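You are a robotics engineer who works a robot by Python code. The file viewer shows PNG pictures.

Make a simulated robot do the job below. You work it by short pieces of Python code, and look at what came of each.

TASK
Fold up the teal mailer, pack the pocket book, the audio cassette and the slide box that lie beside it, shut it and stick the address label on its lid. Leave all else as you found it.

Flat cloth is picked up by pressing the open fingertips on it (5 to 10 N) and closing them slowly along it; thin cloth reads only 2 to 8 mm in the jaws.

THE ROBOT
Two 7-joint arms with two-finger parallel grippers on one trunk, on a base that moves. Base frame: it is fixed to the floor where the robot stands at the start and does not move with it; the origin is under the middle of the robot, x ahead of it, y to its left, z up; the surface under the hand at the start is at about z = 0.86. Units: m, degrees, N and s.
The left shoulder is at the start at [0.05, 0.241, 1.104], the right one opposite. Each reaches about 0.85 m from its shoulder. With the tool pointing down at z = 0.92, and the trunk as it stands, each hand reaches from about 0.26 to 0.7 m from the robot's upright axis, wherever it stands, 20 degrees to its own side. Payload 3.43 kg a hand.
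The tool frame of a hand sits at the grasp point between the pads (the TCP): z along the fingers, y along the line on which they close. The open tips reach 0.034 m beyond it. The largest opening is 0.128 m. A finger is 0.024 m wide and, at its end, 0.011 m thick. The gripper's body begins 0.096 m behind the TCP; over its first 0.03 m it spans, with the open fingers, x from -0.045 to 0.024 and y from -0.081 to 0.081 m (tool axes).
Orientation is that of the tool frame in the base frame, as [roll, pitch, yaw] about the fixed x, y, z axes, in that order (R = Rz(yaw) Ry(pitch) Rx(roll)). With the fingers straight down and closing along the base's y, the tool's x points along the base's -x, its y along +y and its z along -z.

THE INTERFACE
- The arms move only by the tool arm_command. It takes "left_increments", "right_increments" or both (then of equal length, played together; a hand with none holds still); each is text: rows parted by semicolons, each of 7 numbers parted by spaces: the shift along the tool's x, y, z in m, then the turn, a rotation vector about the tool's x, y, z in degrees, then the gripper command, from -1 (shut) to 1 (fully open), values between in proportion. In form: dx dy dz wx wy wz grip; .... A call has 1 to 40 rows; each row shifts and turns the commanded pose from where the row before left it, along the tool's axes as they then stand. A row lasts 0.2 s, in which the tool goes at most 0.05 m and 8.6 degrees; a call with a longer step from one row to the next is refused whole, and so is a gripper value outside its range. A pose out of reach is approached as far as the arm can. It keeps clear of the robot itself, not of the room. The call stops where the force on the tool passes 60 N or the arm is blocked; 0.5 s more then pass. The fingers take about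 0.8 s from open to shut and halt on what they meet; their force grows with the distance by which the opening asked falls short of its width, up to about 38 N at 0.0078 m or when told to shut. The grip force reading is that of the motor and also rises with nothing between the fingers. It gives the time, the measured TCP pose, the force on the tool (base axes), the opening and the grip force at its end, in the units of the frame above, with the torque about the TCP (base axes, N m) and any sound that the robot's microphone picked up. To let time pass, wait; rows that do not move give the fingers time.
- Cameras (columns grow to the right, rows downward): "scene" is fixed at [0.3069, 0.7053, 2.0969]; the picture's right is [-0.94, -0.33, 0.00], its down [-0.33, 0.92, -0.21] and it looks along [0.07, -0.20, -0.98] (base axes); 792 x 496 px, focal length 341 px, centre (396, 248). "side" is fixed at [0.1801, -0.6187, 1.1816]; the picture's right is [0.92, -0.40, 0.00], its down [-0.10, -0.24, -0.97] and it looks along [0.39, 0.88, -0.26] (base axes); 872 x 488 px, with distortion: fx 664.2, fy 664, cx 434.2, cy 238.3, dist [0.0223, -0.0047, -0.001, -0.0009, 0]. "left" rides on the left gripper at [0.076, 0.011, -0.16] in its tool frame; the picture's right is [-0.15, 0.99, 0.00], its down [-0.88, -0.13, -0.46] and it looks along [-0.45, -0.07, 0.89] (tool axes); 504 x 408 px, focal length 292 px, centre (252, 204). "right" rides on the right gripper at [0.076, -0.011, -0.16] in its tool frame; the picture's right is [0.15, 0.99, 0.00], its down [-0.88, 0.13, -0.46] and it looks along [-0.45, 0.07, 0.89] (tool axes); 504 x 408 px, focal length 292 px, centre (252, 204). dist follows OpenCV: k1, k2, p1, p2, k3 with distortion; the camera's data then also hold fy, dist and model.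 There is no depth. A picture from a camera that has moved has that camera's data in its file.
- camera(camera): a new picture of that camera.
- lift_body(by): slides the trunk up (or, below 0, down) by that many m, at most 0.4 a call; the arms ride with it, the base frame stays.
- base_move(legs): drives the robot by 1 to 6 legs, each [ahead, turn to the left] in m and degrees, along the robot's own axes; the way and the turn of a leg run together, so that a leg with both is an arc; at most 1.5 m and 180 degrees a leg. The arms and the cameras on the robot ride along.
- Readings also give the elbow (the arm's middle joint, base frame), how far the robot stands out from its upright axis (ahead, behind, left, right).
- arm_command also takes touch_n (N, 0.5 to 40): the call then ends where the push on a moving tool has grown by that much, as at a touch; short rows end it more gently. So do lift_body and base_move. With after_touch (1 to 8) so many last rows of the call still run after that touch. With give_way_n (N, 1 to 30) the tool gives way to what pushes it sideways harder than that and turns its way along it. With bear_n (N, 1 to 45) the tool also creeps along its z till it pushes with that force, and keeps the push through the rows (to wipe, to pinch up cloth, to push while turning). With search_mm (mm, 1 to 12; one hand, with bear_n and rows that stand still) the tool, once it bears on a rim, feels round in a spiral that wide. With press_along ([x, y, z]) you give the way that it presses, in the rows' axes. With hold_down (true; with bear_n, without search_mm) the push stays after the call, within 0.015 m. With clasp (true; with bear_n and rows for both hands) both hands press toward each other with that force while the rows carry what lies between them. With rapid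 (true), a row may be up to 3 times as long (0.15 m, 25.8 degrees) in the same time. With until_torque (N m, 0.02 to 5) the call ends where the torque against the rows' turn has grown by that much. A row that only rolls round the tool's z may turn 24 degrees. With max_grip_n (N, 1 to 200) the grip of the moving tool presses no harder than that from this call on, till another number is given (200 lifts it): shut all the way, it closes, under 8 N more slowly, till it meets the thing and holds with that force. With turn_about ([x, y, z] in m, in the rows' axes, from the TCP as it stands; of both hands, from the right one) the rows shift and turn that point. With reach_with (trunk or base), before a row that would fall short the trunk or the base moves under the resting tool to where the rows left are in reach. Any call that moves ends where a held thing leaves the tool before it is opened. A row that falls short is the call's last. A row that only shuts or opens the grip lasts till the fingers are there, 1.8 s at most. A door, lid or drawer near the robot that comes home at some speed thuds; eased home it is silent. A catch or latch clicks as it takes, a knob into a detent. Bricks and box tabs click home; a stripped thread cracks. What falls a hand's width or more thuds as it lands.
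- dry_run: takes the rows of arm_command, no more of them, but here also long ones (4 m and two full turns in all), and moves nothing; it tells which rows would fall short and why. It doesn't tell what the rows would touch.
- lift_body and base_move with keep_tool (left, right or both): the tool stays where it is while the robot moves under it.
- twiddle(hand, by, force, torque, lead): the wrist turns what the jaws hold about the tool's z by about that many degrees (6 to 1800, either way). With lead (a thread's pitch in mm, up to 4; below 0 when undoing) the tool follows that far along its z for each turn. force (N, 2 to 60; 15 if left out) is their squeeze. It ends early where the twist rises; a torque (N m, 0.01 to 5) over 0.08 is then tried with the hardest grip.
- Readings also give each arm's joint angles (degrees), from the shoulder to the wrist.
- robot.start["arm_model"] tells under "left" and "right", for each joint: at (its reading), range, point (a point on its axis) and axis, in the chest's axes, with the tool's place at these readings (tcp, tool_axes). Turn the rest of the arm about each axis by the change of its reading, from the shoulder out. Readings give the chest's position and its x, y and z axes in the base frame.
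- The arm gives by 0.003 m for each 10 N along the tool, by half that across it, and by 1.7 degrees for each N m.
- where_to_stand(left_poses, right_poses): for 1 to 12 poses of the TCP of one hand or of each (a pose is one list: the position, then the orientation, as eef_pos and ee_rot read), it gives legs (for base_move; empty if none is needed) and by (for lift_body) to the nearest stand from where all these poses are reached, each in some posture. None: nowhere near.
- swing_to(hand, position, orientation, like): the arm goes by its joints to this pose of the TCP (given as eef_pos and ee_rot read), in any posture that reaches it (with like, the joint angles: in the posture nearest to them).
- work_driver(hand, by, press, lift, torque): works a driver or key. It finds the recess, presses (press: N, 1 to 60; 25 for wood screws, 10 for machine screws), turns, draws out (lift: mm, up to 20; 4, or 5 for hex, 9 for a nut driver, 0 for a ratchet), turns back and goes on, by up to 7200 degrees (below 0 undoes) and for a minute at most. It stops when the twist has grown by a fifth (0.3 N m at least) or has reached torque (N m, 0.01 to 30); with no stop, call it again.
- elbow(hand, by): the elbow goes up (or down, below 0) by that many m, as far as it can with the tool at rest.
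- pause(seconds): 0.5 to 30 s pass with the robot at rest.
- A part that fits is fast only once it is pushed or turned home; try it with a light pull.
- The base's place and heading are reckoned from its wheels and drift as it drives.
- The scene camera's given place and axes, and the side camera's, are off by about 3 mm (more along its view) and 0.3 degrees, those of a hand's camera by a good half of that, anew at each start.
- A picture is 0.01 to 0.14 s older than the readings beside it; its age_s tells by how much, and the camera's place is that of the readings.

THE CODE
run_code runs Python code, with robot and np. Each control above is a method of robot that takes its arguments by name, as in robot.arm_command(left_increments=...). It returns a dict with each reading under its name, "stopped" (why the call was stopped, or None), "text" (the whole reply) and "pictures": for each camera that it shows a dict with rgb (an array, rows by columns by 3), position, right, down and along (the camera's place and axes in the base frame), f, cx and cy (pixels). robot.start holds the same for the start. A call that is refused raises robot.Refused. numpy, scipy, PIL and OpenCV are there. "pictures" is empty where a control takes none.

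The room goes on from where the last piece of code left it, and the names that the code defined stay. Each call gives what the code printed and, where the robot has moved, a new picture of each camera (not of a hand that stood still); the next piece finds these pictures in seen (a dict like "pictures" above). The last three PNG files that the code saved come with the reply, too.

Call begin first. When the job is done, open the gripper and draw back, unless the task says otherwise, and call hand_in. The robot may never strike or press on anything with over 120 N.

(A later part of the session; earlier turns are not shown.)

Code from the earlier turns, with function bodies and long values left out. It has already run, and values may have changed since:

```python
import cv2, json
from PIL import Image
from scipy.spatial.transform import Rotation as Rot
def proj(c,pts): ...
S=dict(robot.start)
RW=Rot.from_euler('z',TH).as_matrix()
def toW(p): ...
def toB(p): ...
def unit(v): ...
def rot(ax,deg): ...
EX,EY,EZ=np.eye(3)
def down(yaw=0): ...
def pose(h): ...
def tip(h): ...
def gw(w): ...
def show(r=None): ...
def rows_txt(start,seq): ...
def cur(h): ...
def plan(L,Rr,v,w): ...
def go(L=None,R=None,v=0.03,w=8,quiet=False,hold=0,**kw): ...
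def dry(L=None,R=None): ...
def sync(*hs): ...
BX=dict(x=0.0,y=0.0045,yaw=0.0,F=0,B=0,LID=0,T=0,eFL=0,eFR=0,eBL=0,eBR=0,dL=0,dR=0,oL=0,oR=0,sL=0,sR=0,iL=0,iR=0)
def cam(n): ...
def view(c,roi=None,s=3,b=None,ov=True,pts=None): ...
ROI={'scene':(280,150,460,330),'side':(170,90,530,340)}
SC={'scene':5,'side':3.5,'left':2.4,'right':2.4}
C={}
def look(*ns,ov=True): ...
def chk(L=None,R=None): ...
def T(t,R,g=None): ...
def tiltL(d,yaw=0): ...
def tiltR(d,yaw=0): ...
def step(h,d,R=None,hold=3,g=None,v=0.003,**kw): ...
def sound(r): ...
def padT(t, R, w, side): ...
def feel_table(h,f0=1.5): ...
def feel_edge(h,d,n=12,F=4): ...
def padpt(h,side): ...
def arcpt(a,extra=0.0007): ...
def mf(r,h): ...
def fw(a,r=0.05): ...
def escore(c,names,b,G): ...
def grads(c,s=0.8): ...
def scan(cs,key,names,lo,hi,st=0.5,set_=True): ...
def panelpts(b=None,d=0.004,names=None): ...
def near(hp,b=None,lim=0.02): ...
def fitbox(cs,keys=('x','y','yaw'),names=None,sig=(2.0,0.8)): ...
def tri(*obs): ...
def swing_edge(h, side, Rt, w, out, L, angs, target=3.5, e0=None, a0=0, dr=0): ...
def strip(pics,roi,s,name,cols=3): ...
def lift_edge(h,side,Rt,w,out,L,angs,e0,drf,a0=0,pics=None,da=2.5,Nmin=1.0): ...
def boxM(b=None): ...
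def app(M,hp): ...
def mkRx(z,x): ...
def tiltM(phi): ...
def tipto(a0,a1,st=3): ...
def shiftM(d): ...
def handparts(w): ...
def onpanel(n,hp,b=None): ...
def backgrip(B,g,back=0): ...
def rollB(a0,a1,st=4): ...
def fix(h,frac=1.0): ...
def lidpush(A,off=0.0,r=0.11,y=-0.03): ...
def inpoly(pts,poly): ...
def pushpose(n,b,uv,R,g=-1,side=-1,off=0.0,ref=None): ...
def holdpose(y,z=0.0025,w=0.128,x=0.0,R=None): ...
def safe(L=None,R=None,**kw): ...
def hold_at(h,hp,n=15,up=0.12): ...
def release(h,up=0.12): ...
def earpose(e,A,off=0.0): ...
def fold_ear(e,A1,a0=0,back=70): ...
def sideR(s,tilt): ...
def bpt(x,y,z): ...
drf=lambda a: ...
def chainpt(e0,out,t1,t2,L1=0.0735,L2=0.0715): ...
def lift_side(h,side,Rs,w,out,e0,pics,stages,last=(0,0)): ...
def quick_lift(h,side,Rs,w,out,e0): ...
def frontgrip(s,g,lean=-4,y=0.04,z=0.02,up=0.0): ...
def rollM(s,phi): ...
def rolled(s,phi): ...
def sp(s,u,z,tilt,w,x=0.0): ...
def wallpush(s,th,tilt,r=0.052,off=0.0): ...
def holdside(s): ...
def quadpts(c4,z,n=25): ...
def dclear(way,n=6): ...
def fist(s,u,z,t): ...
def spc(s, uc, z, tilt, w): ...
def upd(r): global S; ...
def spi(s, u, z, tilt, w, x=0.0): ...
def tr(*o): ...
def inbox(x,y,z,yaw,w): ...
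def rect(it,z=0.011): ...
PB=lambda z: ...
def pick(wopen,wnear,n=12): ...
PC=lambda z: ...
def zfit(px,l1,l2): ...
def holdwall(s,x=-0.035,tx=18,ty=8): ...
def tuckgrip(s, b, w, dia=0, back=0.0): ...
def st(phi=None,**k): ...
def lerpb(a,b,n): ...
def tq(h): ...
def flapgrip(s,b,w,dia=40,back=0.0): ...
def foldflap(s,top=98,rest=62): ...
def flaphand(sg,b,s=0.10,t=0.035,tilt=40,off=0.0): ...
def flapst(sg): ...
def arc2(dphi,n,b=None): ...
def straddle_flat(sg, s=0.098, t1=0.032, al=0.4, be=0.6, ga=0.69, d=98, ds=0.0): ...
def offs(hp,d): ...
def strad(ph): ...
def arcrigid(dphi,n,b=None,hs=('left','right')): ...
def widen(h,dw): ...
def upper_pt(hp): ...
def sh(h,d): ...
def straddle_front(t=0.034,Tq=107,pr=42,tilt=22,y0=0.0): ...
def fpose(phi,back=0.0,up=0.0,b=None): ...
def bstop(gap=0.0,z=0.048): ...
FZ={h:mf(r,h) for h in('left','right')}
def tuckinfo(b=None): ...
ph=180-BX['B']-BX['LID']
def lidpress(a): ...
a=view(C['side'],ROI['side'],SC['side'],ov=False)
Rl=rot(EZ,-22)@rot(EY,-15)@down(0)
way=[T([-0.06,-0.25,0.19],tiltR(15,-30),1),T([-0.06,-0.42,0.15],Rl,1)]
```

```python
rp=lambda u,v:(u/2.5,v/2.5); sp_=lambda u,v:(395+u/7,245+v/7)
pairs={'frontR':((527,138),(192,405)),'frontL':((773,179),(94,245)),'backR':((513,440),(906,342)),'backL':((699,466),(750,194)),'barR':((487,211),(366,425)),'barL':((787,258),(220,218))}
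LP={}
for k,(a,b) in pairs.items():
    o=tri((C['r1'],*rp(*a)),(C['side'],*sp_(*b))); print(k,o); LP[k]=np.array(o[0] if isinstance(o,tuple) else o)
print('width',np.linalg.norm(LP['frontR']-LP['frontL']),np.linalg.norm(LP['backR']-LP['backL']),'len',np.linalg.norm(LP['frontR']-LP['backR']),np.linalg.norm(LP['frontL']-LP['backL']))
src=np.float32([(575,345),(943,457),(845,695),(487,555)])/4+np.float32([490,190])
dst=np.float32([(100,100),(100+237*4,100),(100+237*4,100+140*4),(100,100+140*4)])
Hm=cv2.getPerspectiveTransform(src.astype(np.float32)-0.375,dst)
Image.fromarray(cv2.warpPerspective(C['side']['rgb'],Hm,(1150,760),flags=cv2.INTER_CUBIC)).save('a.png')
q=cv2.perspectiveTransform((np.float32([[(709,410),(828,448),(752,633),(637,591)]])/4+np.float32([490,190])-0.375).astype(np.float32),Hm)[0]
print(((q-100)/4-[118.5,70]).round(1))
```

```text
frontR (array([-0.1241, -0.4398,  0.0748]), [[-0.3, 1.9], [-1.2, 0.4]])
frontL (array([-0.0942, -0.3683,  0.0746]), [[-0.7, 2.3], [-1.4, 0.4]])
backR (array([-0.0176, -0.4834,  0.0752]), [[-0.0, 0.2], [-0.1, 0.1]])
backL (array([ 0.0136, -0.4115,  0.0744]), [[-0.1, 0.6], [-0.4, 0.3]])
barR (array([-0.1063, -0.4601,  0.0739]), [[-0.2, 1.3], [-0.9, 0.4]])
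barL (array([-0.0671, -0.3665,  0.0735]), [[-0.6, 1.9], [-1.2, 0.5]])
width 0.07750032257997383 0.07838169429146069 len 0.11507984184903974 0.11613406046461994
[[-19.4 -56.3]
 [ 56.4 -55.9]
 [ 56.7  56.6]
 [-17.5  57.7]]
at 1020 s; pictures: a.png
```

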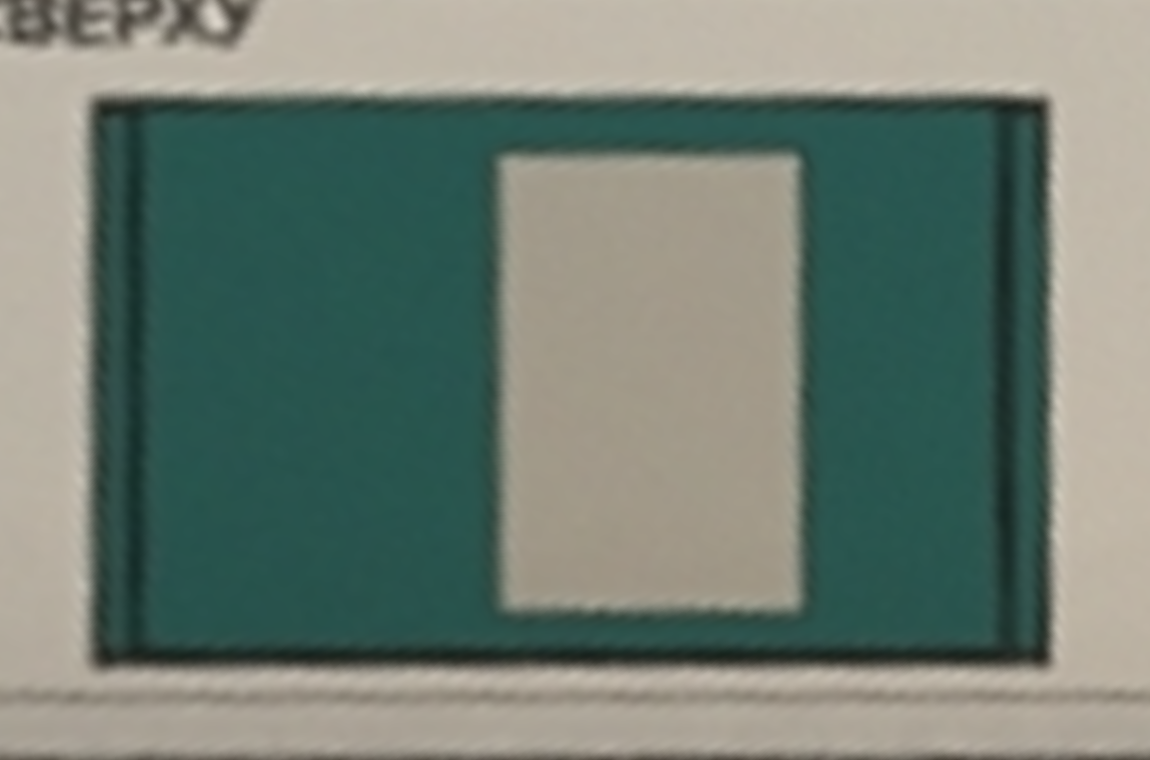

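```python
for n in('scene','side','left'): C[n]=cam(n)
BX.update(x=0.005,y=-0.001,yaw=0)
fitbox([C['scene'],C['side']],('x','y','yaw'),names=['base','F','oL','oR'],sig=(1.2,0.8))
look('scene','side','left')
fc=(LP['frontR']+LP['frontL'])/2; bc=(LP['backR']+LP['backL'])/2
ua=unit((bc-fc)*[1,1,0]); lyaw=np.degrees(np.arctan2(ua[1],ua[0])); print(fc,lyaw)
ML=np.eye(4); ML[:3,:3]=rot(EZ,lyaw); ML[:3,3]=[fc[0],fc[1],0.0747]    # label frame: origin middle of front edge, x along label
def pinch(ang,up,depth=0.0185,v=-0.008,w=0.02):
    z=rot(EZ,ang)@EX; y=EZ*up; R=np.column_stack([np.cross(y,z),y,z])
    tp=np.array([depth-0.012*np.sin(np.radians(ang)),v,0])
    return T(tp,R,gw(w))
def placeM(th=7.5,h=0.0):
    M=np.eye(4); M[:3,:3]=rot(EY,th); far=np.array([0.058,-0.019,0.0712+h]); M[:3,3]=far-M[:3,:3]@[0.115,0,0]
    return boxM()@M
for ang in(30,45):
  for up in(1,-1):
    hl=pinch(ang,up); g=app(ML,hl); pl=app(placeM(),hl)
    pre=offs(g,0.04); hi=(pre[0]+[0,0,0.1],pre[1],pre[2])
    way=[hi,pre,g,(pre[0]+[0,0,0.06],pre[1],pre[2]),(pl[0]+[0,0,0.05],pl[1],pl[2]),pl]
    try:
        t=robot.dry_run(right_increments=rows_txt(cur('right'),plan(None,way,0.3,60)['right']))['text']
    except Exception as e: t=str(e)
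    print(ang,up,'wrist',(g[0]-0.236*g[1][:,2]).round(2),(pl[0]-0.236*pl[1][:,2]).round(2),near((pl[0],pl[1],-1),lim=0.03),t[:300])
```

```text
{'x': 0.0057, 'y': -0.0, 'yaw': 0.0384}
[-0.10915 -0.40405  0.0747 ] -22.04989978393076
30 1 wrist [-0.37 -0.45  0.07] [-0.27 -0.16  0.12] ['f-F 7', 'f-LID 7', 'f-T 11', 'BODY-table 17'] right hand would fall short: row 2, 3, 4, 5, 6, 7, 8 (row 2: joint 2, 7 at its end (1 is at the shoulder); short by 0.024 m and 20.0 degrees; another posture of the arm reaches the last pose; with reach_with the robot looks for a place from which the rows are in reach)
30 -1 wrist [-0.37 -0.45  0.07] [-0.27 -0.16  0.12] ['f-F 7', 'f-LID 7', 'f-T 11', 'BODY-table 17'] right hand would fall short: row 1, 2, 3, 4, 5, 6, 7, 8, 9 (row 1: joint 4 at its end (1 is at the shoulder); short by 0.011 m and 9.0 degrees; another posture of the arm reaches the last pose; with reach_with the robot looks for a place from which the rows are in reach)
45 1 wrist [-0.35 -0.52  0.07] [-0.23 -0.22  0.11] ['f-F 3', 'f-LID 7', 'f-T 8', 'BODY-table 14'] right hand would fall short: row 2, 3, 4, 5, 6, 7, 8 (row 2: joint 2, 7 at its end (1 is at the shoulder); short by 0.017 m and 14.0 degrees; another posture of the arm reaches the last pose; with reach_with the robot looks for a place from which the rows are in reach)
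45 -1 wrist [-0.35 -0.52  0.07] [-0.23 -0.22  0.11] ['f-F 3', 'f-LID 7', 'f-T 8', 'BODY-table 14'] right hand would fall short: row 1, 2, 3, 4, 5, 6, 7, 8, 9 (row 1: joint 4 at its end (1 is at the shoulder); short by 0.01 m and 12.0 degrees; another posture of the arm reaches the last pose; with reach_with the robot looks for a place from which the rows are in reach)
at 1020 s; pictures: scene, side, a.png, b.png, c.png
```

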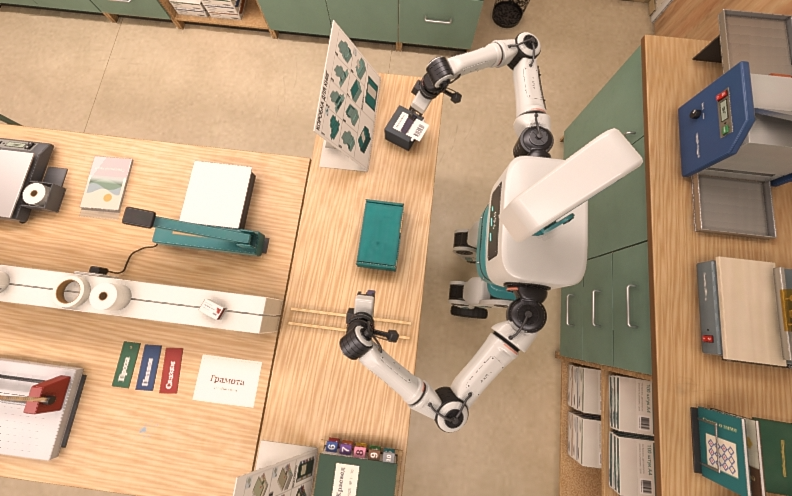

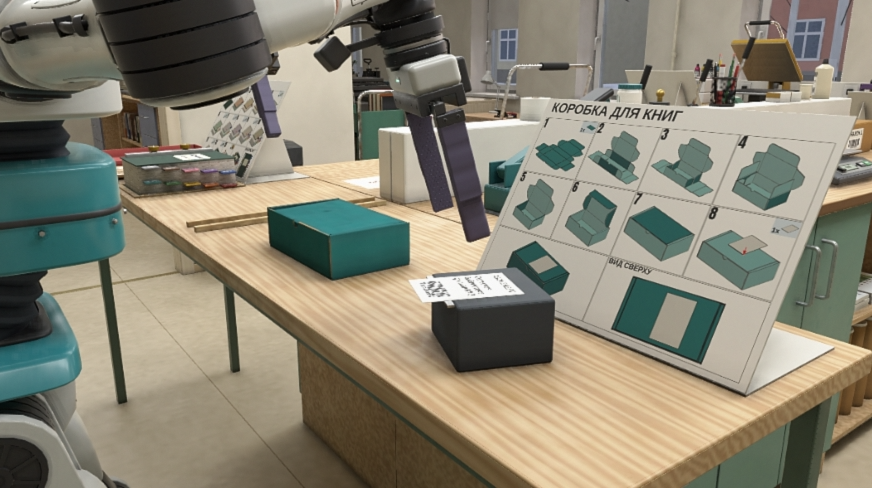

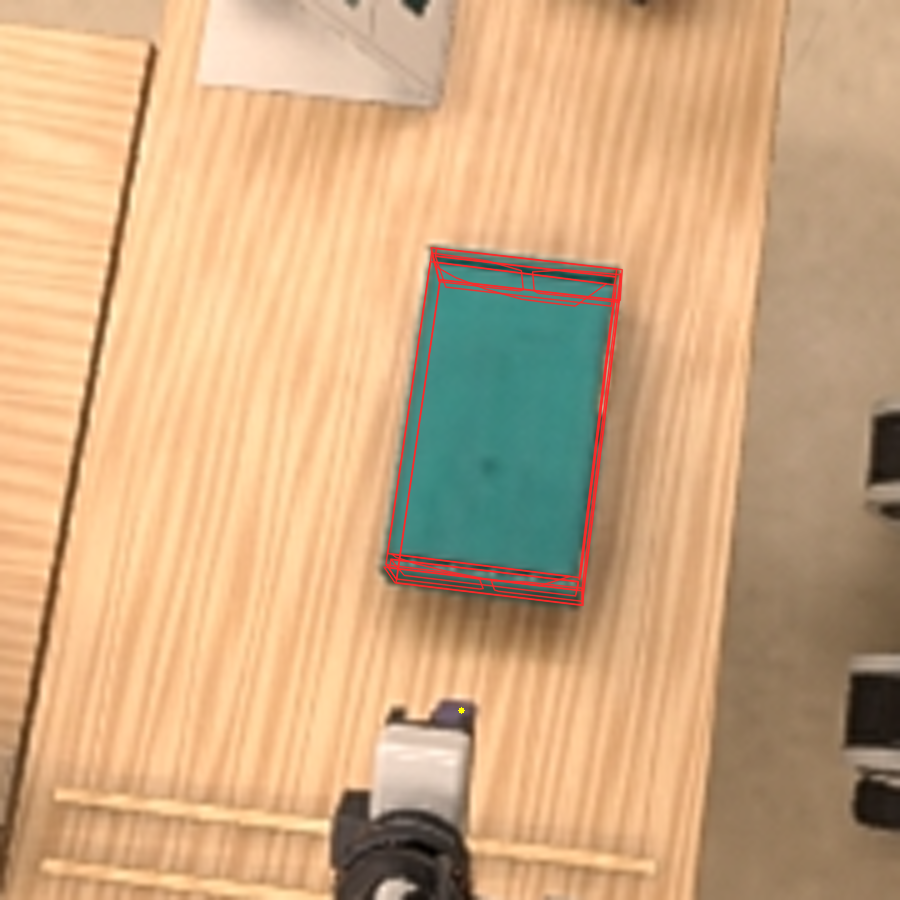

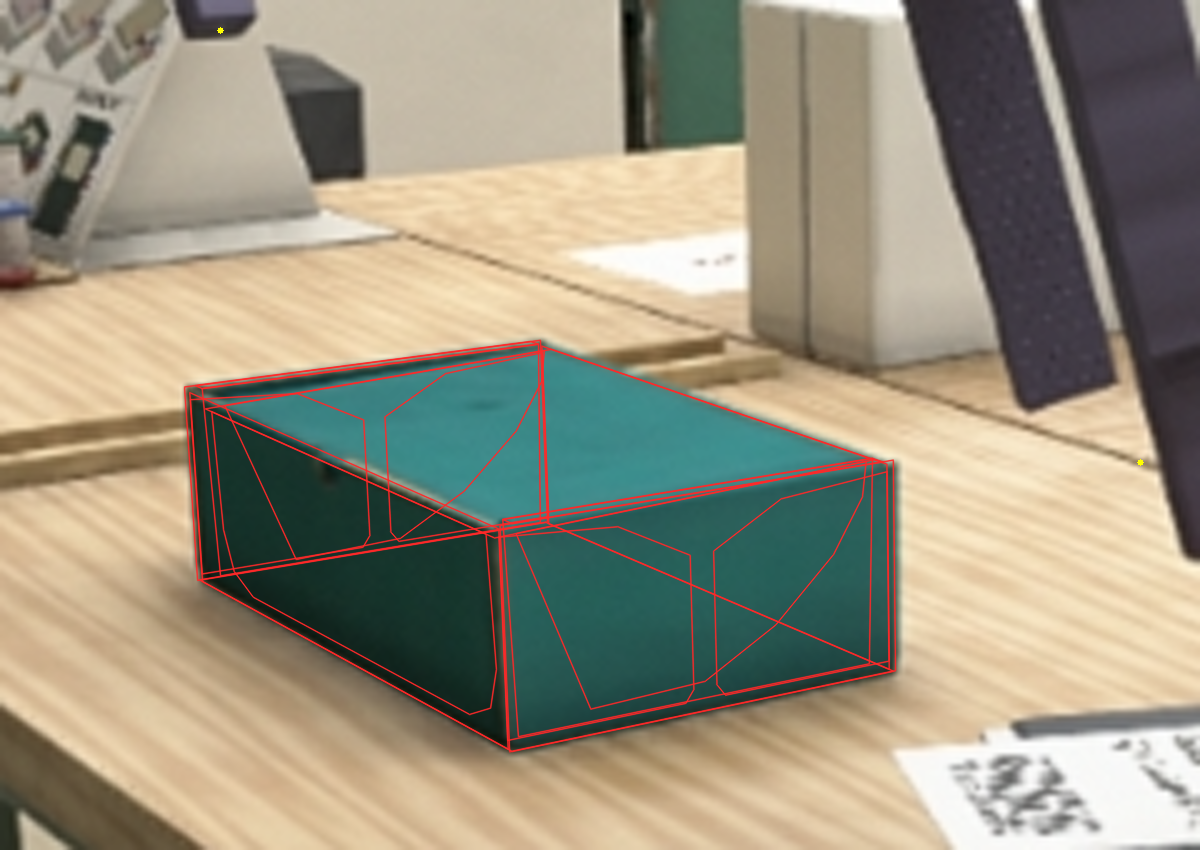

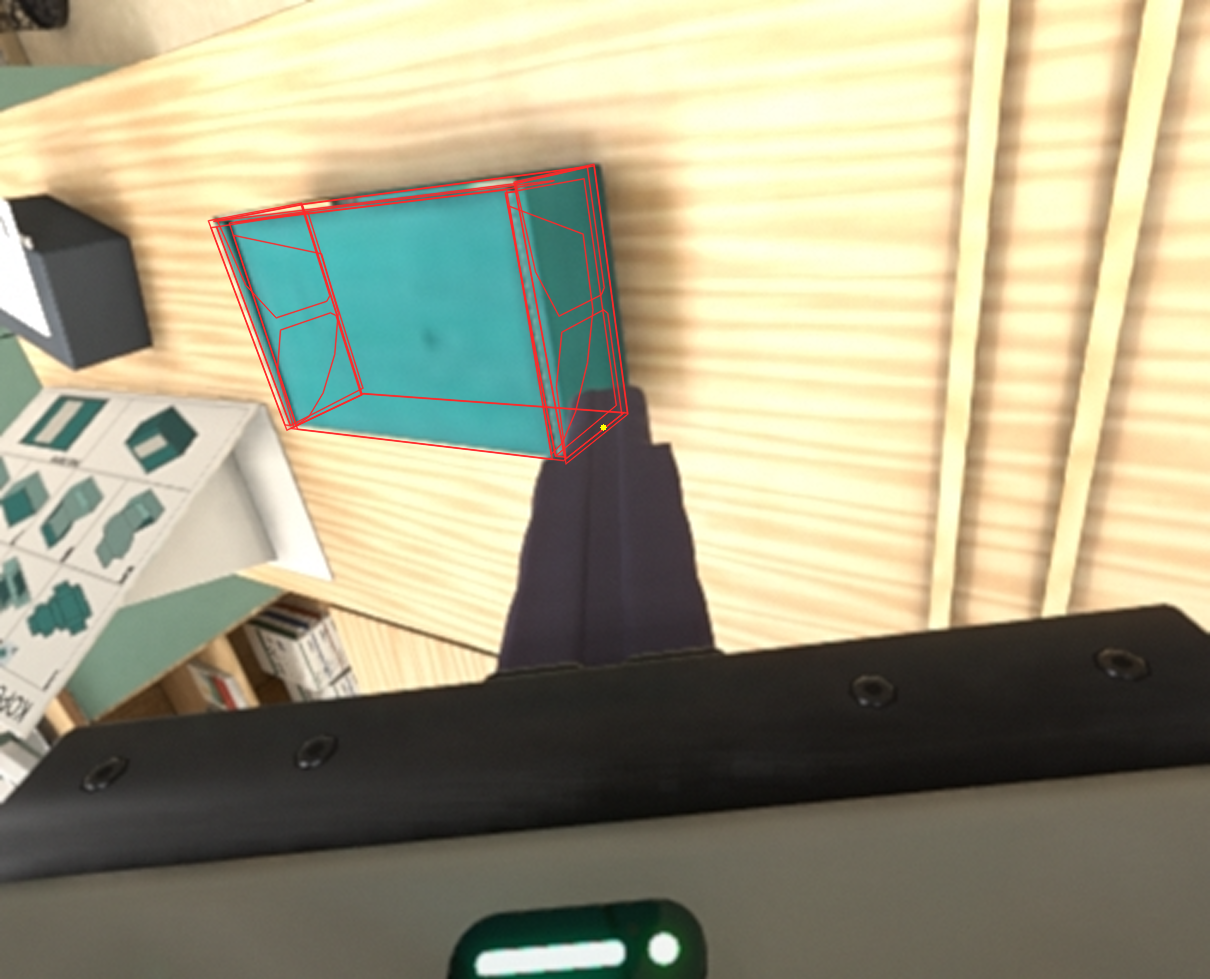

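```python
AM=robot.start['arm_model']
print(AM['right'])
print({k:v for k,v in S.items() if k not in('text','pictures')})
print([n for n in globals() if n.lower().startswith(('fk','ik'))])
```

```text
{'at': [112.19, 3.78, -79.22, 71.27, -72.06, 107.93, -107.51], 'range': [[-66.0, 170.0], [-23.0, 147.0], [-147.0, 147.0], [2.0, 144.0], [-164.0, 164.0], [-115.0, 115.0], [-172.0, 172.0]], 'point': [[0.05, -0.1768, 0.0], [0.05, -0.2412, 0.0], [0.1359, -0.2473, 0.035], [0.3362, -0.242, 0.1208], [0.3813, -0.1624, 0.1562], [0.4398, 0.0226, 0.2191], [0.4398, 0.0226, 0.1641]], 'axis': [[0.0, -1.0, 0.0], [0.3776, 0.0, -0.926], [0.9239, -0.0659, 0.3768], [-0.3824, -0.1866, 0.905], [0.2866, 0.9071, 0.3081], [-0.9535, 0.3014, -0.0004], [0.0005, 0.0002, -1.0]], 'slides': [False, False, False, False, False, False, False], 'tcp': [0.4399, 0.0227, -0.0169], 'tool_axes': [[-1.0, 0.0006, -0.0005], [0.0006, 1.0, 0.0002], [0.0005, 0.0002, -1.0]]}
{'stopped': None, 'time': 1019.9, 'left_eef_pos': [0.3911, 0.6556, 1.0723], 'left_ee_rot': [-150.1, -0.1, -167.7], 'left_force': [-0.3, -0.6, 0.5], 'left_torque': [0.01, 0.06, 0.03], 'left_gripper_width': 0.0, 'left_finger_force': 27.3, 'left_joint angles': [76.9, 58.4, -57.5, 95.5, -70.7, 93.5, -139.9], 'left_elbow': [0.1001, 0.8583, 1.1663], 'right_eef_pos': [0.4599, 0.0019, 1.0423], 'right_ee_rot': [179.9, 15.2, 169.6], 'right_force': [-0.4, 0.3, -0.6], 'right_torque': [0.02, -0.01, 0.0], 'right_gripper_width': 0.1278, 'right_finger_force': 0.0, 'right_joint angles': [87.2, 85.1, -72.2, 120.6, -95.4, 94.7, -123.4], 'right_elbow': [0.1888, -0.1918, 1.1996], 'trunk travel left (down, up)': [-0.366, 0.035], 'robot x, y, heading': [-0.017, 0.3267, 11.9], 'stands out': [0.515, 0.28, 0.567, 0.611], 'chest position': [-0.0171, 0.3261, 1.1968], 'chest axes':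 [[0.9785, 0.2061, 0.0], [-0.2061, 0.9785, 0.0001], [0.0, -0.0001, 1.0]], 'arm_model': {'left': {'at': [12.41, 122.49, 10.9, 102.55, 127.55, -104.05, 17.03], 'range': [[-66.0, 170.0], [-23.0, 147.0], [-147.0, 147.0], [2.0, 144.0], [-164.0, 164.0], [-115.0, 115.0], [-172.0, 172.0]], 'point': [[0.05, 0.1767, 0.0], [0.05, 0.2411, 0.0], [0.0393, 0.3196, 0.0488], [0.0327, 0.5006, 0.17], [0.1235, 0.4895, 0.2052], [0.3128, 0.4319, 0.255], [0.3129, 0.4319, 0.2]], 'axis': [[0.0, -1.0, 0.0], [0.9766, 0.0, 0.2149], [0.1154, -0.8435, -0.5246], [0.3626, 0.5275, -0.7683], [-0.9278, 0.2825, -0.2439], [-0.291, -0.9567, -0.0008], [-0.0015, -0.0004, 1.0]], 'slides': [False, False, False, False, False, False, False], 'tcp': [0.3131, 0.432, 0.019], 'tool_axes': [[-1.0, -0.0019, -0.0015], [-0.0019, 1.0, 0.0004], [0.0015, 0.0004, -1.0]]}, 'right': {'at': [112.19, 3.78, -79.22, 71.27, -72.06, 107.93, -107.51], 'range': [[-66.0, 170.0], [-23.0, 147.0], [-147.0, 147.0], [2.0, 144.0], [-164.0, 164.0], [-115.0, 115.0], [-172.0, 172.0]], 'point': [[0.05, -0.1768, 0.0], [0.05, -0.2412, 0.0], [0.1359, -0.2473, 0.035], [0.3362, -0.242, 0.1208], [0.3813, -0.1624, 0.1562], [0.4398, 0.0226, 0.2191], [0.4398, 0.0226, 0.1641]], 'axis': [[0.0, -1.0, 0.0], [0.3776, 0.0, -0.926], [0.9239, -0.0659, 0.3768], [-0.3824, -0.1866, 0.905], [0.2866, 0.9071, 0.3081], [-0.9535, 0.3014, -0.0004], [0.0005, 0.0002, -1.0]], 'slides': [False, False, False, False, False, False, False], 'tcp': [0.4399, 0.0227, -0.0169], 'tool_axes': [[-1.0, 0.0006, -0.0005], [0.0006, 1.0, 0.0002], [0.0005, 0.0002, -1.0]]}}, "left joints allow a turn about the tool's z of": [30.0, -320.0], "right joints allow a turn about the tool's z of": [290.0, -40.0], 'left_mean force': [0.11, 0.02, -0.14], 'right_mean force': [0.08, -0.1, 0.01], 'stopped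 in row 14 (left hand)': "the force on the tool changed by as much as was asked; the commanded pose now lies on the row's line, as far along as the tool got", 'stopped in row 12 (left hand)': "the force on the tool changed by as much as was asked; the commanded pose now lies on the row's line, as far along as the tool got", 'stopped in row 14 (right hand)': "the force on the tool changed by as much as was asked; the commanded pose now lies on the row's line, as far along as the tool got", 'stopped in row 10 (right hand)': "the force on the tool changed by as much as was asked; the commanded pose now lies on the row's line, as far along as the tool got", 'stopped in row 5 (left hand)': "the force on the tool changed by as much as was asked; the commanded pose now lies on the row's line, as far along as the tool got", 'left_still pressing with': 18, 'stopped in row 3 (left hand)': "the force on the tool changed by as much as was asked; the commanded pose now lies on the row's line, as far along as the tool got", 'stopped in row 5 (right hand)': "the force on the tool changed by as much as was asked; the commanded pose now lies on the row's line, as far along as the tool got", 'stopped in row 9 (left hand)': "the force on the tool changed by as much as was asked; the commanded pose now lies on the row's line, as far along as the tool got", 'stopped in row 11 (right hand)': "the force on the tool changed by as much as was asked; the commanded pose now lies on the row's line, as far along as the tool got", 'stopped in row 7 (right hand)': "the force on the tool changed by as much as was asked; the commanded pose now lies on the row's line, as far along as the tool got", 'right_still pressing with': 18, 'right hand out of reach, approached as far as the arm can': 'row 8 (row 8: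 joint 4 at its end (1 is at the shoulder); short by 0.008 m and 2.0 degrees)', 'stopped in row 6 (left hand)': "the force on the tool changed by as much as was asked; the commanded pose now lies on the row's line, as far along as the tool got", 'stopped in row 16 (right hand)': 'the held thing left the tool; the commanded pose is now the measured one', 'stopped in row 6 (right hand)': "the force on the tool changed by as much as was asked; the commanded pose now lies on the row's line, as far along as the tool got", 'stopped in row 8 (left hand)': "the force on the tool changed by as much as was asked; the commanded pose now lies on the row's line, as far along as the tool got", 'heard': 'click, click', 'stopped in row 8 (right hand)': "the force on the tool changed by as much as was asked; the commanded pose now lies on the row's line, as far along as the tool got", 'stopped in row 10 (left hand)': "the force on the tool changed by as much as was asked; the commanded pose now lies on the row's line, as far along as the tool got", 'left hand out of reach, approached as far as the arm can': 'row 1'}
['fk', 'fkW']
at 1020 s; pictures: none, as the robot has not moved
```

```python
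from scipy.optimize import least_squares
def FK(h,q,off=np.zeros(3)):
    a=AM[h]; M=np.eye(4); pts=[]
    for i in range(7):
        p=np.array(a['point'][i]); pts.append(M[:3,:3]@p+M[:3,3])
        Rr=rot(a['axis'][i],q[i]-a['at'][i]); N=np.eye(4); N[:3,:3]=Rr; N[:3,3]=p-Rr@p; M=M@N
    Rc=RW.T@np.array(S['chest axes']).T; pc=toW(S['chest position'])+off
    tcp=M[:3,:3]@a['tcp']+M[:3,3]; Rt=M[:3,:3]@np.array(a['tool_axes']).T
    return Rc@tcp+pc,Rc@Rt,np.array(pts)@Rc.T+pc
p,R,pts=FK('right',S['right_joint angles']); print(p,pose('right')[0],pts.round(3),toW(S['right_elbow']))
RG=np.array(AM['right']['range'])
def IK(h,hp,q0,off=np.zeros(3),wc=0.002):
    mid=RG.mean(1); half=(RG[:,1]-RG[:,0])/2
    def f(q):
        p,R,_=FK(h,q,off)
        return np.r_[(p-hp[0])*100,Rot.from_matrix(R.T@hp[1]).as_rotvec()*20,wc*10*((q-mid)/half)**3]
    o=least_squares(f,np.clip(q0,RG[:,0]+1,RG[:,1]-1),bounds=(RG[:,0],RG[:,1]),x_scale=30,max_nfev=60)
    return o.x,np.linalg.norm(f(o.x)[:6]),np.minimum(o.x-RG[:,0],RG[:,1]-o.x).min()
rng=np.random.default_rng(0)
def sols(hp,off,n=6):
    out=[]
    for k in range(n):
        q0=np.array(S['right_joint angles']) if k==0 else RG[:,0]+rng.random(7)*(RG[:,1]-RG[:,0])
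        q,e,m=IK('right',hp,q0,off)
        if e<0.05 and not any(np.abs(q-o[0]).max()<25 for o in out): out.append((q,m))
    return sorted(out,key=lambda o:-o[1])
import time; t0=time.time()
for dx in(0,-0.2):
  for ang in(0,40):
    for up in(1,-1):
        hl=pinch(ang,up); off=np.array([dx,0,0])
        for nm,hp in(('pick',app(ML,hl)),('place',app(placeM(),hl))):
            ss=sols(hp,off,5)
            print(dx,ang,up,nm,[(o[0].round().astype(int).tolist(),int(o[1]),FK('right',o[0],off)[2][3].round(2).tolist()) for o in ss[:2]])
print(time.time()-t0)
```

```text
[-0.06928336 -0.41688286  0.18303391] [-0.06948045 -0.41778378  0.1823    ] [[-0.419 -0.178  0.337]
 [-0.419 -0.243  0.337]
 [-0.411 -0.335  0.336]
 [-0.374 -0.55   0.341]
 [-0.287 -0.511  0.365]
 [-0.127 -0.394  0.411]
 [-0.113 -0.399  0.358]] [-0.37492876 -0.55088611  0.3396    ]
0 0 1 pick [([2, 79, -75, 133, 114, 96, 35], 11, [-0.41, -0.54, 0.26]), ([-45, -7, 21, 133, 49, 3, 51], 11, [-0.62, -0.21, 0.11])]
0 0 1 place []
0 0 -1 pick [([39, 79, -115, 133, -62, -102, 38], 11, [-0.38, -0.54, 0.27])]
0 0 -1 place []
0 40 1 pick [([-4, 99, -75, 113, 77, 76, 80], 31, [-0.41, -0.55, 0.37]), ([49, 100, -121, 113, -110, -68, -98], 26, [-0.46, -0.55, 0.35])]
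0 40 1 place [([-25, 4, -11, 131, -126, 36, -137], 12, [-0.53, -0.26, 0.05]), ([-21, 17, -19, 131, 43, -25, 62], 12, [-0.51, -0.33, 0.05])]
0 40 -1 pick [([20, 99, -96, 113, -106, -72, 80], 31, [-0.43, -0.55, 0.36]), ([-44, 16, 42, 113, -47, 47, -7], 21, [-0.61, -0.34, 0.12])]
0 40 -1 place [([-23, 11, -15, 131, -130, 30, 51], 12, [-0.52, -0.3, 0.05]), ([16, 53, -66, 131, -50, -30, 1], 12, [-0.35, -0.48, 0.15])]
-0.2 0 1 pick [([-8, 16, 2, 109, 127, 27, -24], 34, [-0.64, -0.33, 0.04]), ([40, 64, -82, 109, 138, 76, 28], 26, [-0.52, -0.51, 0.22])]
-0.2 0 1 place [([19, 1, -44, 95, 129, 52, -29], 24, [-0.5, -0.24, 0.05]), ([60, 17, -95, 95, 156, 81, 9], 8, [-0.36, -0.31, 0.18])]
-0.2 0 -1 pick [([51, 64, -95, 109, -40, -79, 32], 34, [-0.5, -0.51, 0.24]), ([-8, 13, 4, 109, 129, 25, 152], 19, [-0.64, -0.31, 0.04])]
-0.2 0 -1 place [([32, 11, -61, 95, -43, -65, -15], 34, [-0.45, -0.29, 0.08]), ([73, 14, -110, 95, -14, -85, 22], 30, [-0.33, -0.3, 0.24])]
-0.2 40 1 pick [([32, 80, -75, 93, 74, 42, 91], 51, [-0.58, -0.54, 0.28]), ([40, 80, -85, 93, -104, -43, -89], 51, [-0.57, -0.54, 0.28])]
-0.2 40 1 place [([57, 41, -88, 96, 123, 20, 38], 40, [-0.41, -0.43, 0.2]), ([22, 25, -35, 96, -127, 17, -105], 36, [-0.5, -0.36, 0.08])]
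-0.2 40 -1 pick [([61, 80, -109, 93, 80, 47, -90], 38, [-0.56, -0.54, 0.3]), ([-14, 44, 9, 93, 148, -23, 166], 6, [-0.65, -0.46, 0.12])]
-0.2 40 -1 place [([37, 36, -59, 96, -14, -9, -21], 48, [-0.46, -0.41, 0.13])]
18.614277362823486
at 1020 s; pictures: none, as the robot has not moved
```

```python
HL=pinch(45,-1,w=0.02); gL=app(ML,HL); pre=offs(gL,0.04)
hi=(pre[0]+[-0.02,-0.05,0.16],pre[1],pre[2])
st0=T([-0.15,-0.55,0.22],Rl,gw(0.02))
q0,e,m=IK('right',st0,np.array(S['right_joint angles'])); print('start',q0.round(),e,m)
qp,e,m=IK('right',gL,np.array([20,99,-96,113,-106,-72,80.])); print('pick',qp.round(),e,m,FK('right',qp)[2][3].round(2))
for nm,hp in(('pre',pre),('hi',hi),('hi2',(pre[0]+[0.03,-0.12,0.14],pre[1],pre[2])),('hi3',(pre[0]+[0.0,-0.15,0.14],pre[1],pre[2]))):
    q1,e,m=IK('right',hp,qp); print(nm,(hp[0]).round(3),q1.round(),round(e,3),m,FK('right',q1)[2][3].round(2))
for a in np.linspace(0,1,9):
    p,R,P_=FK('right',q0+(q1-q0)*a); print(round(a,2),(p+0.034*R[:,2]).round(2),P_[3].round(2),P_[5].round(2))
pl=app(placeM(),HL); q=qp
for a in np.linspace(0,1,6):
    s=(gL[0]+[0,0,0.06],gL[1]); e_=(pl[0]+[0,0,0.04],pl[1])
    Rm=s[1]@Rot.from_rotvec(a*Rot.from_matrix(s[1].T@e_[1]).as_rotvec()).as_matrix()
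    q,e,m=IK('right',(s[0]+(e_[0]-s[0])*a,Rm),q); print(round(a,1),q.round(),round(e,3),round(m),FK('right',q)[2][[3,5]].round(2).tolist())
```

```text
start [  71.  109.  -48.  112.  -82.   96. -152.] 0.0004838455367625561 19.185041712637684
pick [  -1.   99.  -76.  109. -109.  -75.   85.] 4.877821789345132e-06 35.205018187240526 [-0.41 -0.55  0.37]
pre [-0.171 -0.444  0.075] [  -2.  101.  -83.  107. -111.  -83.   86.] 0.0 32.39602932055358 [-0.42 -0.55  0.37]
hi [-0.191 -0.494  0.235] [  16.  130.  -93.  116. -118.  -84.  108.] 0.0 16.911606211111746 [-0.47 -0.49  0.51]
hi2 [-0.141 -0.564  0.215] [  13.  119.  -84.   97. -116.  -82.  118.] 0.0 27.557447255215266 [-0.45 -0.52  0.47]
hi3 [-0.171 -0.594  0.215] [  16.  118.  -91.   90. -118.  -89.  122.] 0.0 26.497841577858992 [-0.45 -0.53  0.46]
0.0 [-0.15 -0.55  0.22] [-0.5  -0.54  0.38] [-0.21 -0.52  0.48]
0.12 [-0.08 -0.58  0.19] [-0.5  -0.54  0.39] [-0.2  -0.55  0.43]
0.25 [-0.04 -0.62  0.17] [-0.49 -0.54  0.4 ] [-0.2  -0.57  0.38]
0.38 [-0.01 -0.65  0.16] [-0.49 -0.54  0.41] [-0.21 -0.59  0.34]
0.5 [ 0.   -0.67  0.16] [-0.49 -0.53  0.42] [-0.23 -0.61  0.29]
0.62 [-0.01 -0.67  0.17] [-0.48 -0.53  0.43] [-0.26 -0.63  0.26]
0.75 [-0.03 -0.65  0.18] [-0.47 -0.53  0.44] [-0.3  -0.65  0.23]
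0.88 [-0.08 -0.62  0.19] [-0.47 -0.53  0.45] [-0.34 -0.67  0.22]
1.0 [-0.14 -0.58  0.21] [-0.45 -0.53  0.46] [-0.39 -0.69  0.21]
0.0 [   6.  110.  -81.  118. -109.  -74.   88.] 0.0 26 [[-0.43, -0.54, 0.43], [-0.35, -0.52, 0.13]]
0.2 [   3.  108.  -73.  127. -106.  -65.   80.] 0.0 17 [[-0.42, -0.54, 0.41], [-0.33, -0.46, 0.14]]
0.4 [   2.  101.  -65.  134. -101.  -53.   70.] 0.0 10 [[-0.41, -0.55, 0.38], [-0.31, -0.4, 0.14]]
0.6 [  6.  90. -60. 138. -91. -38.  56.] 0.0 6 [[-0.41, -0.55, 0.32], [-0.28, -0.34, 0.14]]
0.8 [  7.  73. -54. 139. -66. -25.  27.] 0.0 5 [[-0.39, -0.53, 0.23], [-0.26, -0.28, 0.15]]
1.0 [ 16.  56. -58. 136. -33. -23. -10.] 0.0 8 [[-0.36, -0.49, 0.16], [-0.23, -0.22, 0.15]]
at 1020 s; pictures: none, as the robot has not moved
```

```python
r=safe(R=[T([-0.13,-0.52,0.20],rot(EZ,-10)@rot(EY,-25)@down(-15),gw(0.02))],v=0.02,w=6,hold=2)
hi2=(pre[0]+[0.01,-0.11,0.14],pre[1],pre[2])
q1,e,m=IK('right',hi2,np.array([13,119,-84,97,-116,-82,118.])); print(q1.round(),e,m)
q0=np.array(S['right_joint angles'])
for a in np.linspace(0,1,7):
    p,R,P_=FK('right',q0+(q1-q0)*a); print(round(a,2),(p+0.034*R[:,2]).round(2),dclear([(p,R,gw(0.02))]) if False else '')
def swing(h,hp,like):
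    r=upd(robot.swing_to(hand=h,position=[float(x) for x in toB(hp[0])],orientation=[float(x) for x in Rot.from_matrix(RW@hp[1]).as_euler('xyz',degrees=True)],like=[float(x) for x in like]))
    sync(h); show(r); return r
r=swing('right',hi2,q1)
print(toW(S['right_elbow']))
```

```text
t 1021.9 stopped None []
  l tcp [-0.0007  0.236   0.2123] tip [-0.0007  0.2191  0.1828] z [ 0.   -0.5  -0.87] y [-0.01  0.87 -0.5 ] F [ 0.5 -0.3  0.3] w 0.0 J [  78   58  -57   95  -70   94 -139]
  r tcp [-0.1466 -0.5173  0.2307] tip [-0.1323 -0.52    0.2   ] z [ 0.42 -0.08 -0.9 ] y [0.4  0.91 0.11] F [-0.2 -0.4 -0.5] w 0.0198 J [  93  112  -68  122  -86   88 -145]
[  16.  123.  -88.  101. -117.  -84.  117.] 9.762051387962535e-06 24.347288048289684
0.0 [-0.13 -0.52  0.2 ] 
0.17 [-0.06 -0.55  0.18] 
0.33 [-0.02 -0.58  0.17] 
0.5 [-0.01 -0.61  0.16] 
0.67 [-0.02 -0.61  0.17] 
0.83 [-0.06 -0.58  0.19] 
1.0 [-0.13 -0.54  0.21] 
t 1027.5 stopped None []
  l tcp [-0.0008  0.2359  0.2124] tip [-0.0007  0.219   0.1829] z [ 0.   -0.5  -0.87] y [-0.01  0.87 -0.5 ] F [0.6 0.2 0.3] w 0.0 J [  78   58  -57   95  -70   95 -139]
  r tcp [-0.1606 -0.5541  0.2146] tip [-0.1293 -0.5409  0.2145] z [ 0.92  0.39 -0.  ] y [-0. -0. -1.] F [-0.5 -0.6  0.2] w 0.0198 J [  16  123  -88  101 -117  -84  117]
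[-0.4596208  -0.51693575  0.4713    ]
at 1028 s; pictures: scene, right, side
```

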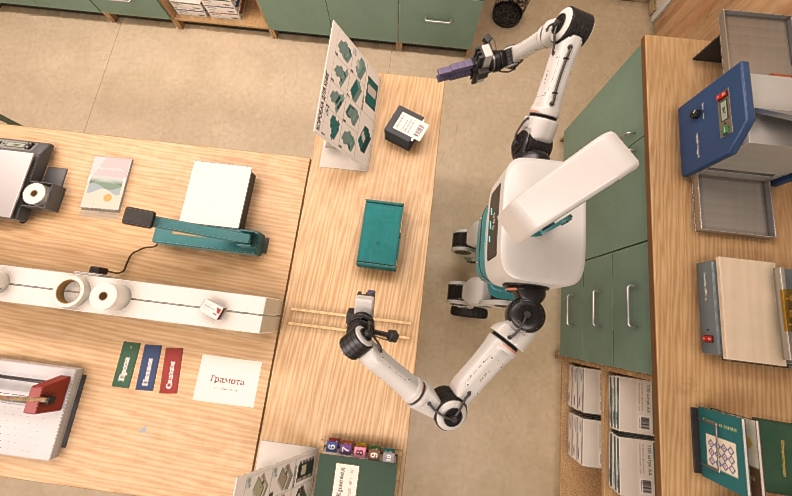

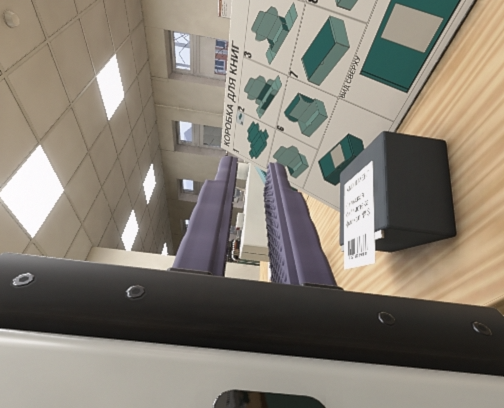

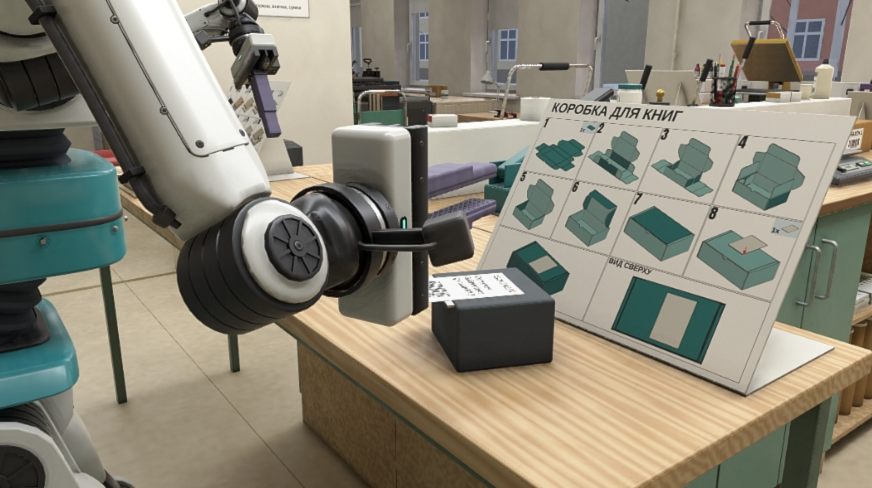

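```python
way=[(pre[0]+[0,0,0.05],pre[1],pre[2]),pre]
print(dclear(way+[gL]))
pl=app(placeM(),HL)
mid=(np.array([-0.06,-0.27,0.14]),rot(EZ,8)@gL[1],gL[2])
dry(None,way+[gL,(gL[0]+[-0.02,0.008,0.05],gL[1],gL[2]),mid,(pl[0]+[0,0,0.04],pl[1],pl[2]),pl])
r=safe(R=way,v=0.015,hold=3); fix('right',0.8)
r=go(R=[pre],v=0.004,hold=4)
def labelpts(M): return (M@np.array([[0,-.0385,0,1],[0,.0385,0,1],[.115,.0385,0,1],[.115,-.0385,0,1]]).T).T[:,:3]
def lview(c,roi,s,M,pts=()):
    im=view(c,roi,s,ov=False,pts=list(pts)); x0,y0=(roi or (0,0))[:2]
    cv2.polylines(im,[np.round((proj(c,labelpts(M))-[x0,y0])*s*16).astype(np.int32)],True,(255,40,40),1,cv2.LINE_AA,4); return im
C['right']=cam('right'); C['side']=cam('side')
Image.fromarray(lview(C['right'],(150,40,400,290),4,ML,[tip('right')])).save('a.png')
Image.fromarray(lview(C['side'],(330,230,570,390),5,ML,[tip('right')])).save('b.png')
```

```text
[0.022, 0.003]
every row is in reach
t 1031.0 stopped None []
  l tcp [-0.0008  0.2359  0.2123] tip [-0.0007  0.219   0.1828] z [ 0.   -0.5  -0.87] y [-0.01  0.87 -0.5 ] F [0.4 0.  0.3] w 0.0 J [  78   58  -58   95  -70   94 -140]
  r tcp [-0.1732 -0.4427  0.0749] tip [-0.1419 -0.4295  0.0749] z [0.92 0.39 0.  ] y [ 0. -0. -1.] F [-0.2  0.   0.9] w 0.0198 J [  15  102  -97  108 -114  -80   87]
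fix right [-0.0018  0.0011  0.0002]
t 1032.1 stopped None []
  l tcp [-0.0008  0.2359  0.2123] tip [-0.0007  0.219   0.1828] z [ 0.   -0.5  -0.87] y [-0.01  0.87 -0.5 ] F [0.4 0.3 0.1] w 0.0 J [  78   58  -58   95  -70   94 -140]
  r tcp [-0.1714 -0.4446  0.0742] tip [-0.14   -0.4314  0.0742] z [0.92 0.39 0.  ] y [ 0. -0. -1.] F [-0.6  0.2 -0.2] w 0.0198 J [  15  102  -96  108 -114  -80   87]
at 1032 s; pictures: scene, right, side, a.png, b.png
```

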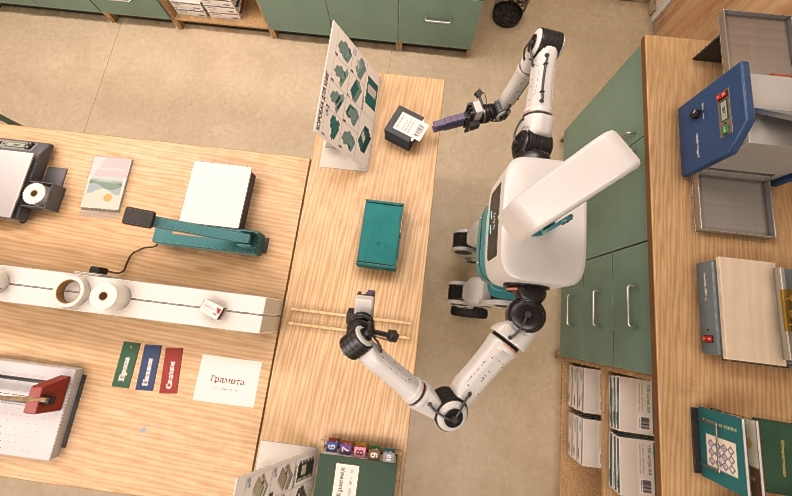

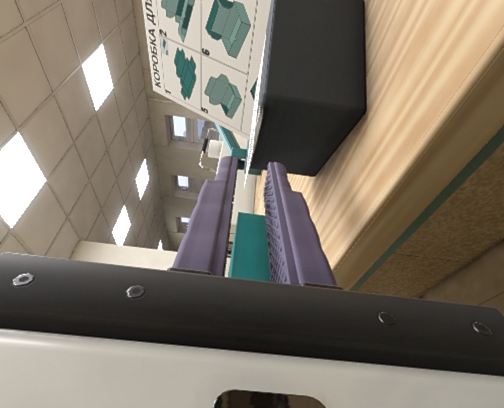

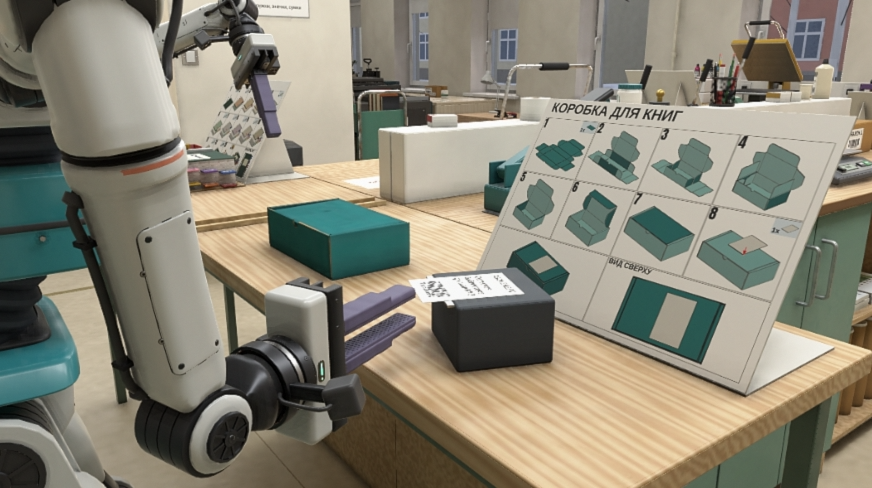

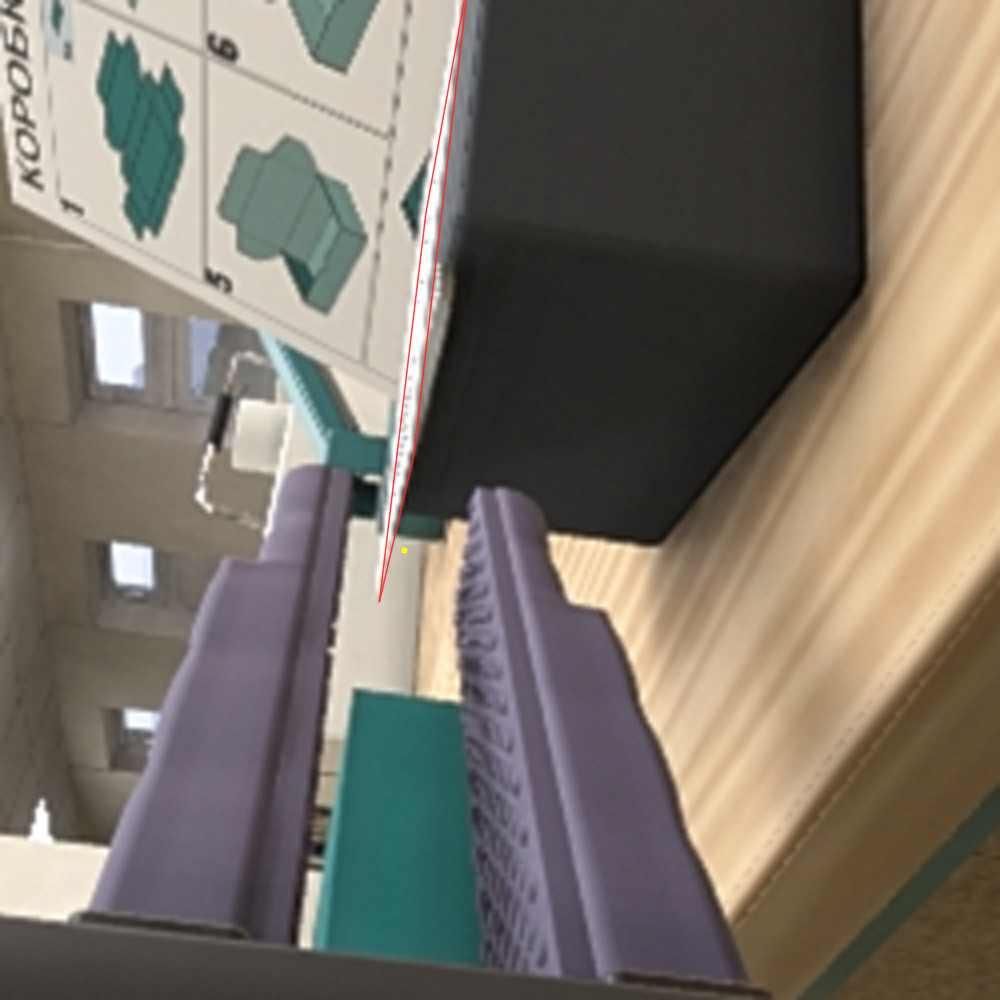

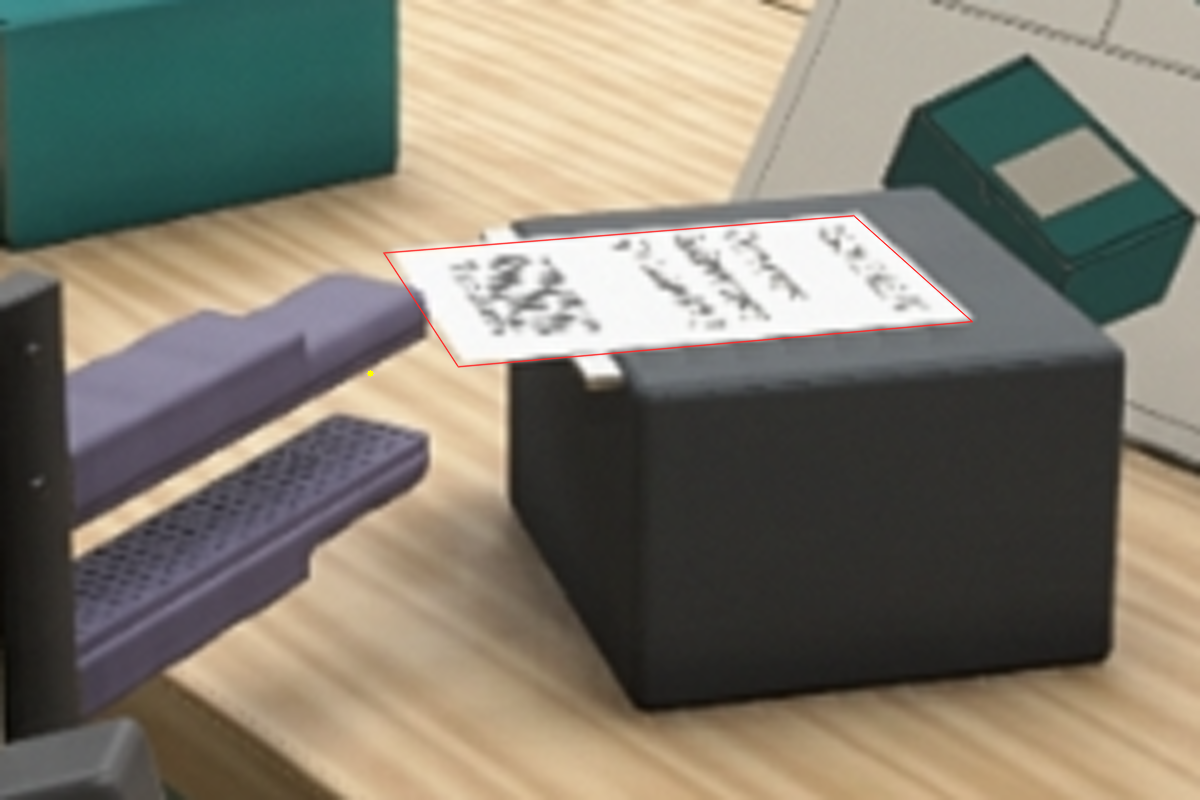

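```python
HL=pinch(45,-1,depth=0.020,w=0.02); gL=app(ML,HL); gL=(gL[0]+[0,0,0.0005],gL[1],gL[2])
r=go(R=[gL],v=0.004,hold=3,touch_n=3)
C['right']=cam('right'); C['side']=cam('side')
Image.fromarray(lview(C['right'],(150,40,400,290),4,ML,[tip('right')])).save('a.png')
Image.fromarray(lview(C['side'],(330,230,570,390),5,ML,[tip('right')])).save('b.png')
```

```text
t 1035.1 stopped None []
  l tcp [-0.0008  0.2359  0.2123] tip [-0.0007  0.219   0.1828] z [ 0.   -0.5  -0.87] y [-0.01  0.87 -0.5 ] F [-0.3  0.2 -0.2] w 0.0 J [  78   58  -58   95  -70   94 -140]
  r tcp [-0.1319 -0.4293  0.0757] tip [-0.1006 -0.4161  0.0757] z [0.92 0.39 0.  ] y [ 0. -0. -1.] F [0.4 0.7 0.6] w 0.0198 J [  17  100  -92  110 -111  -72   87]
at 1035 s; pictures: scene, right, side, a.png, b.png
```

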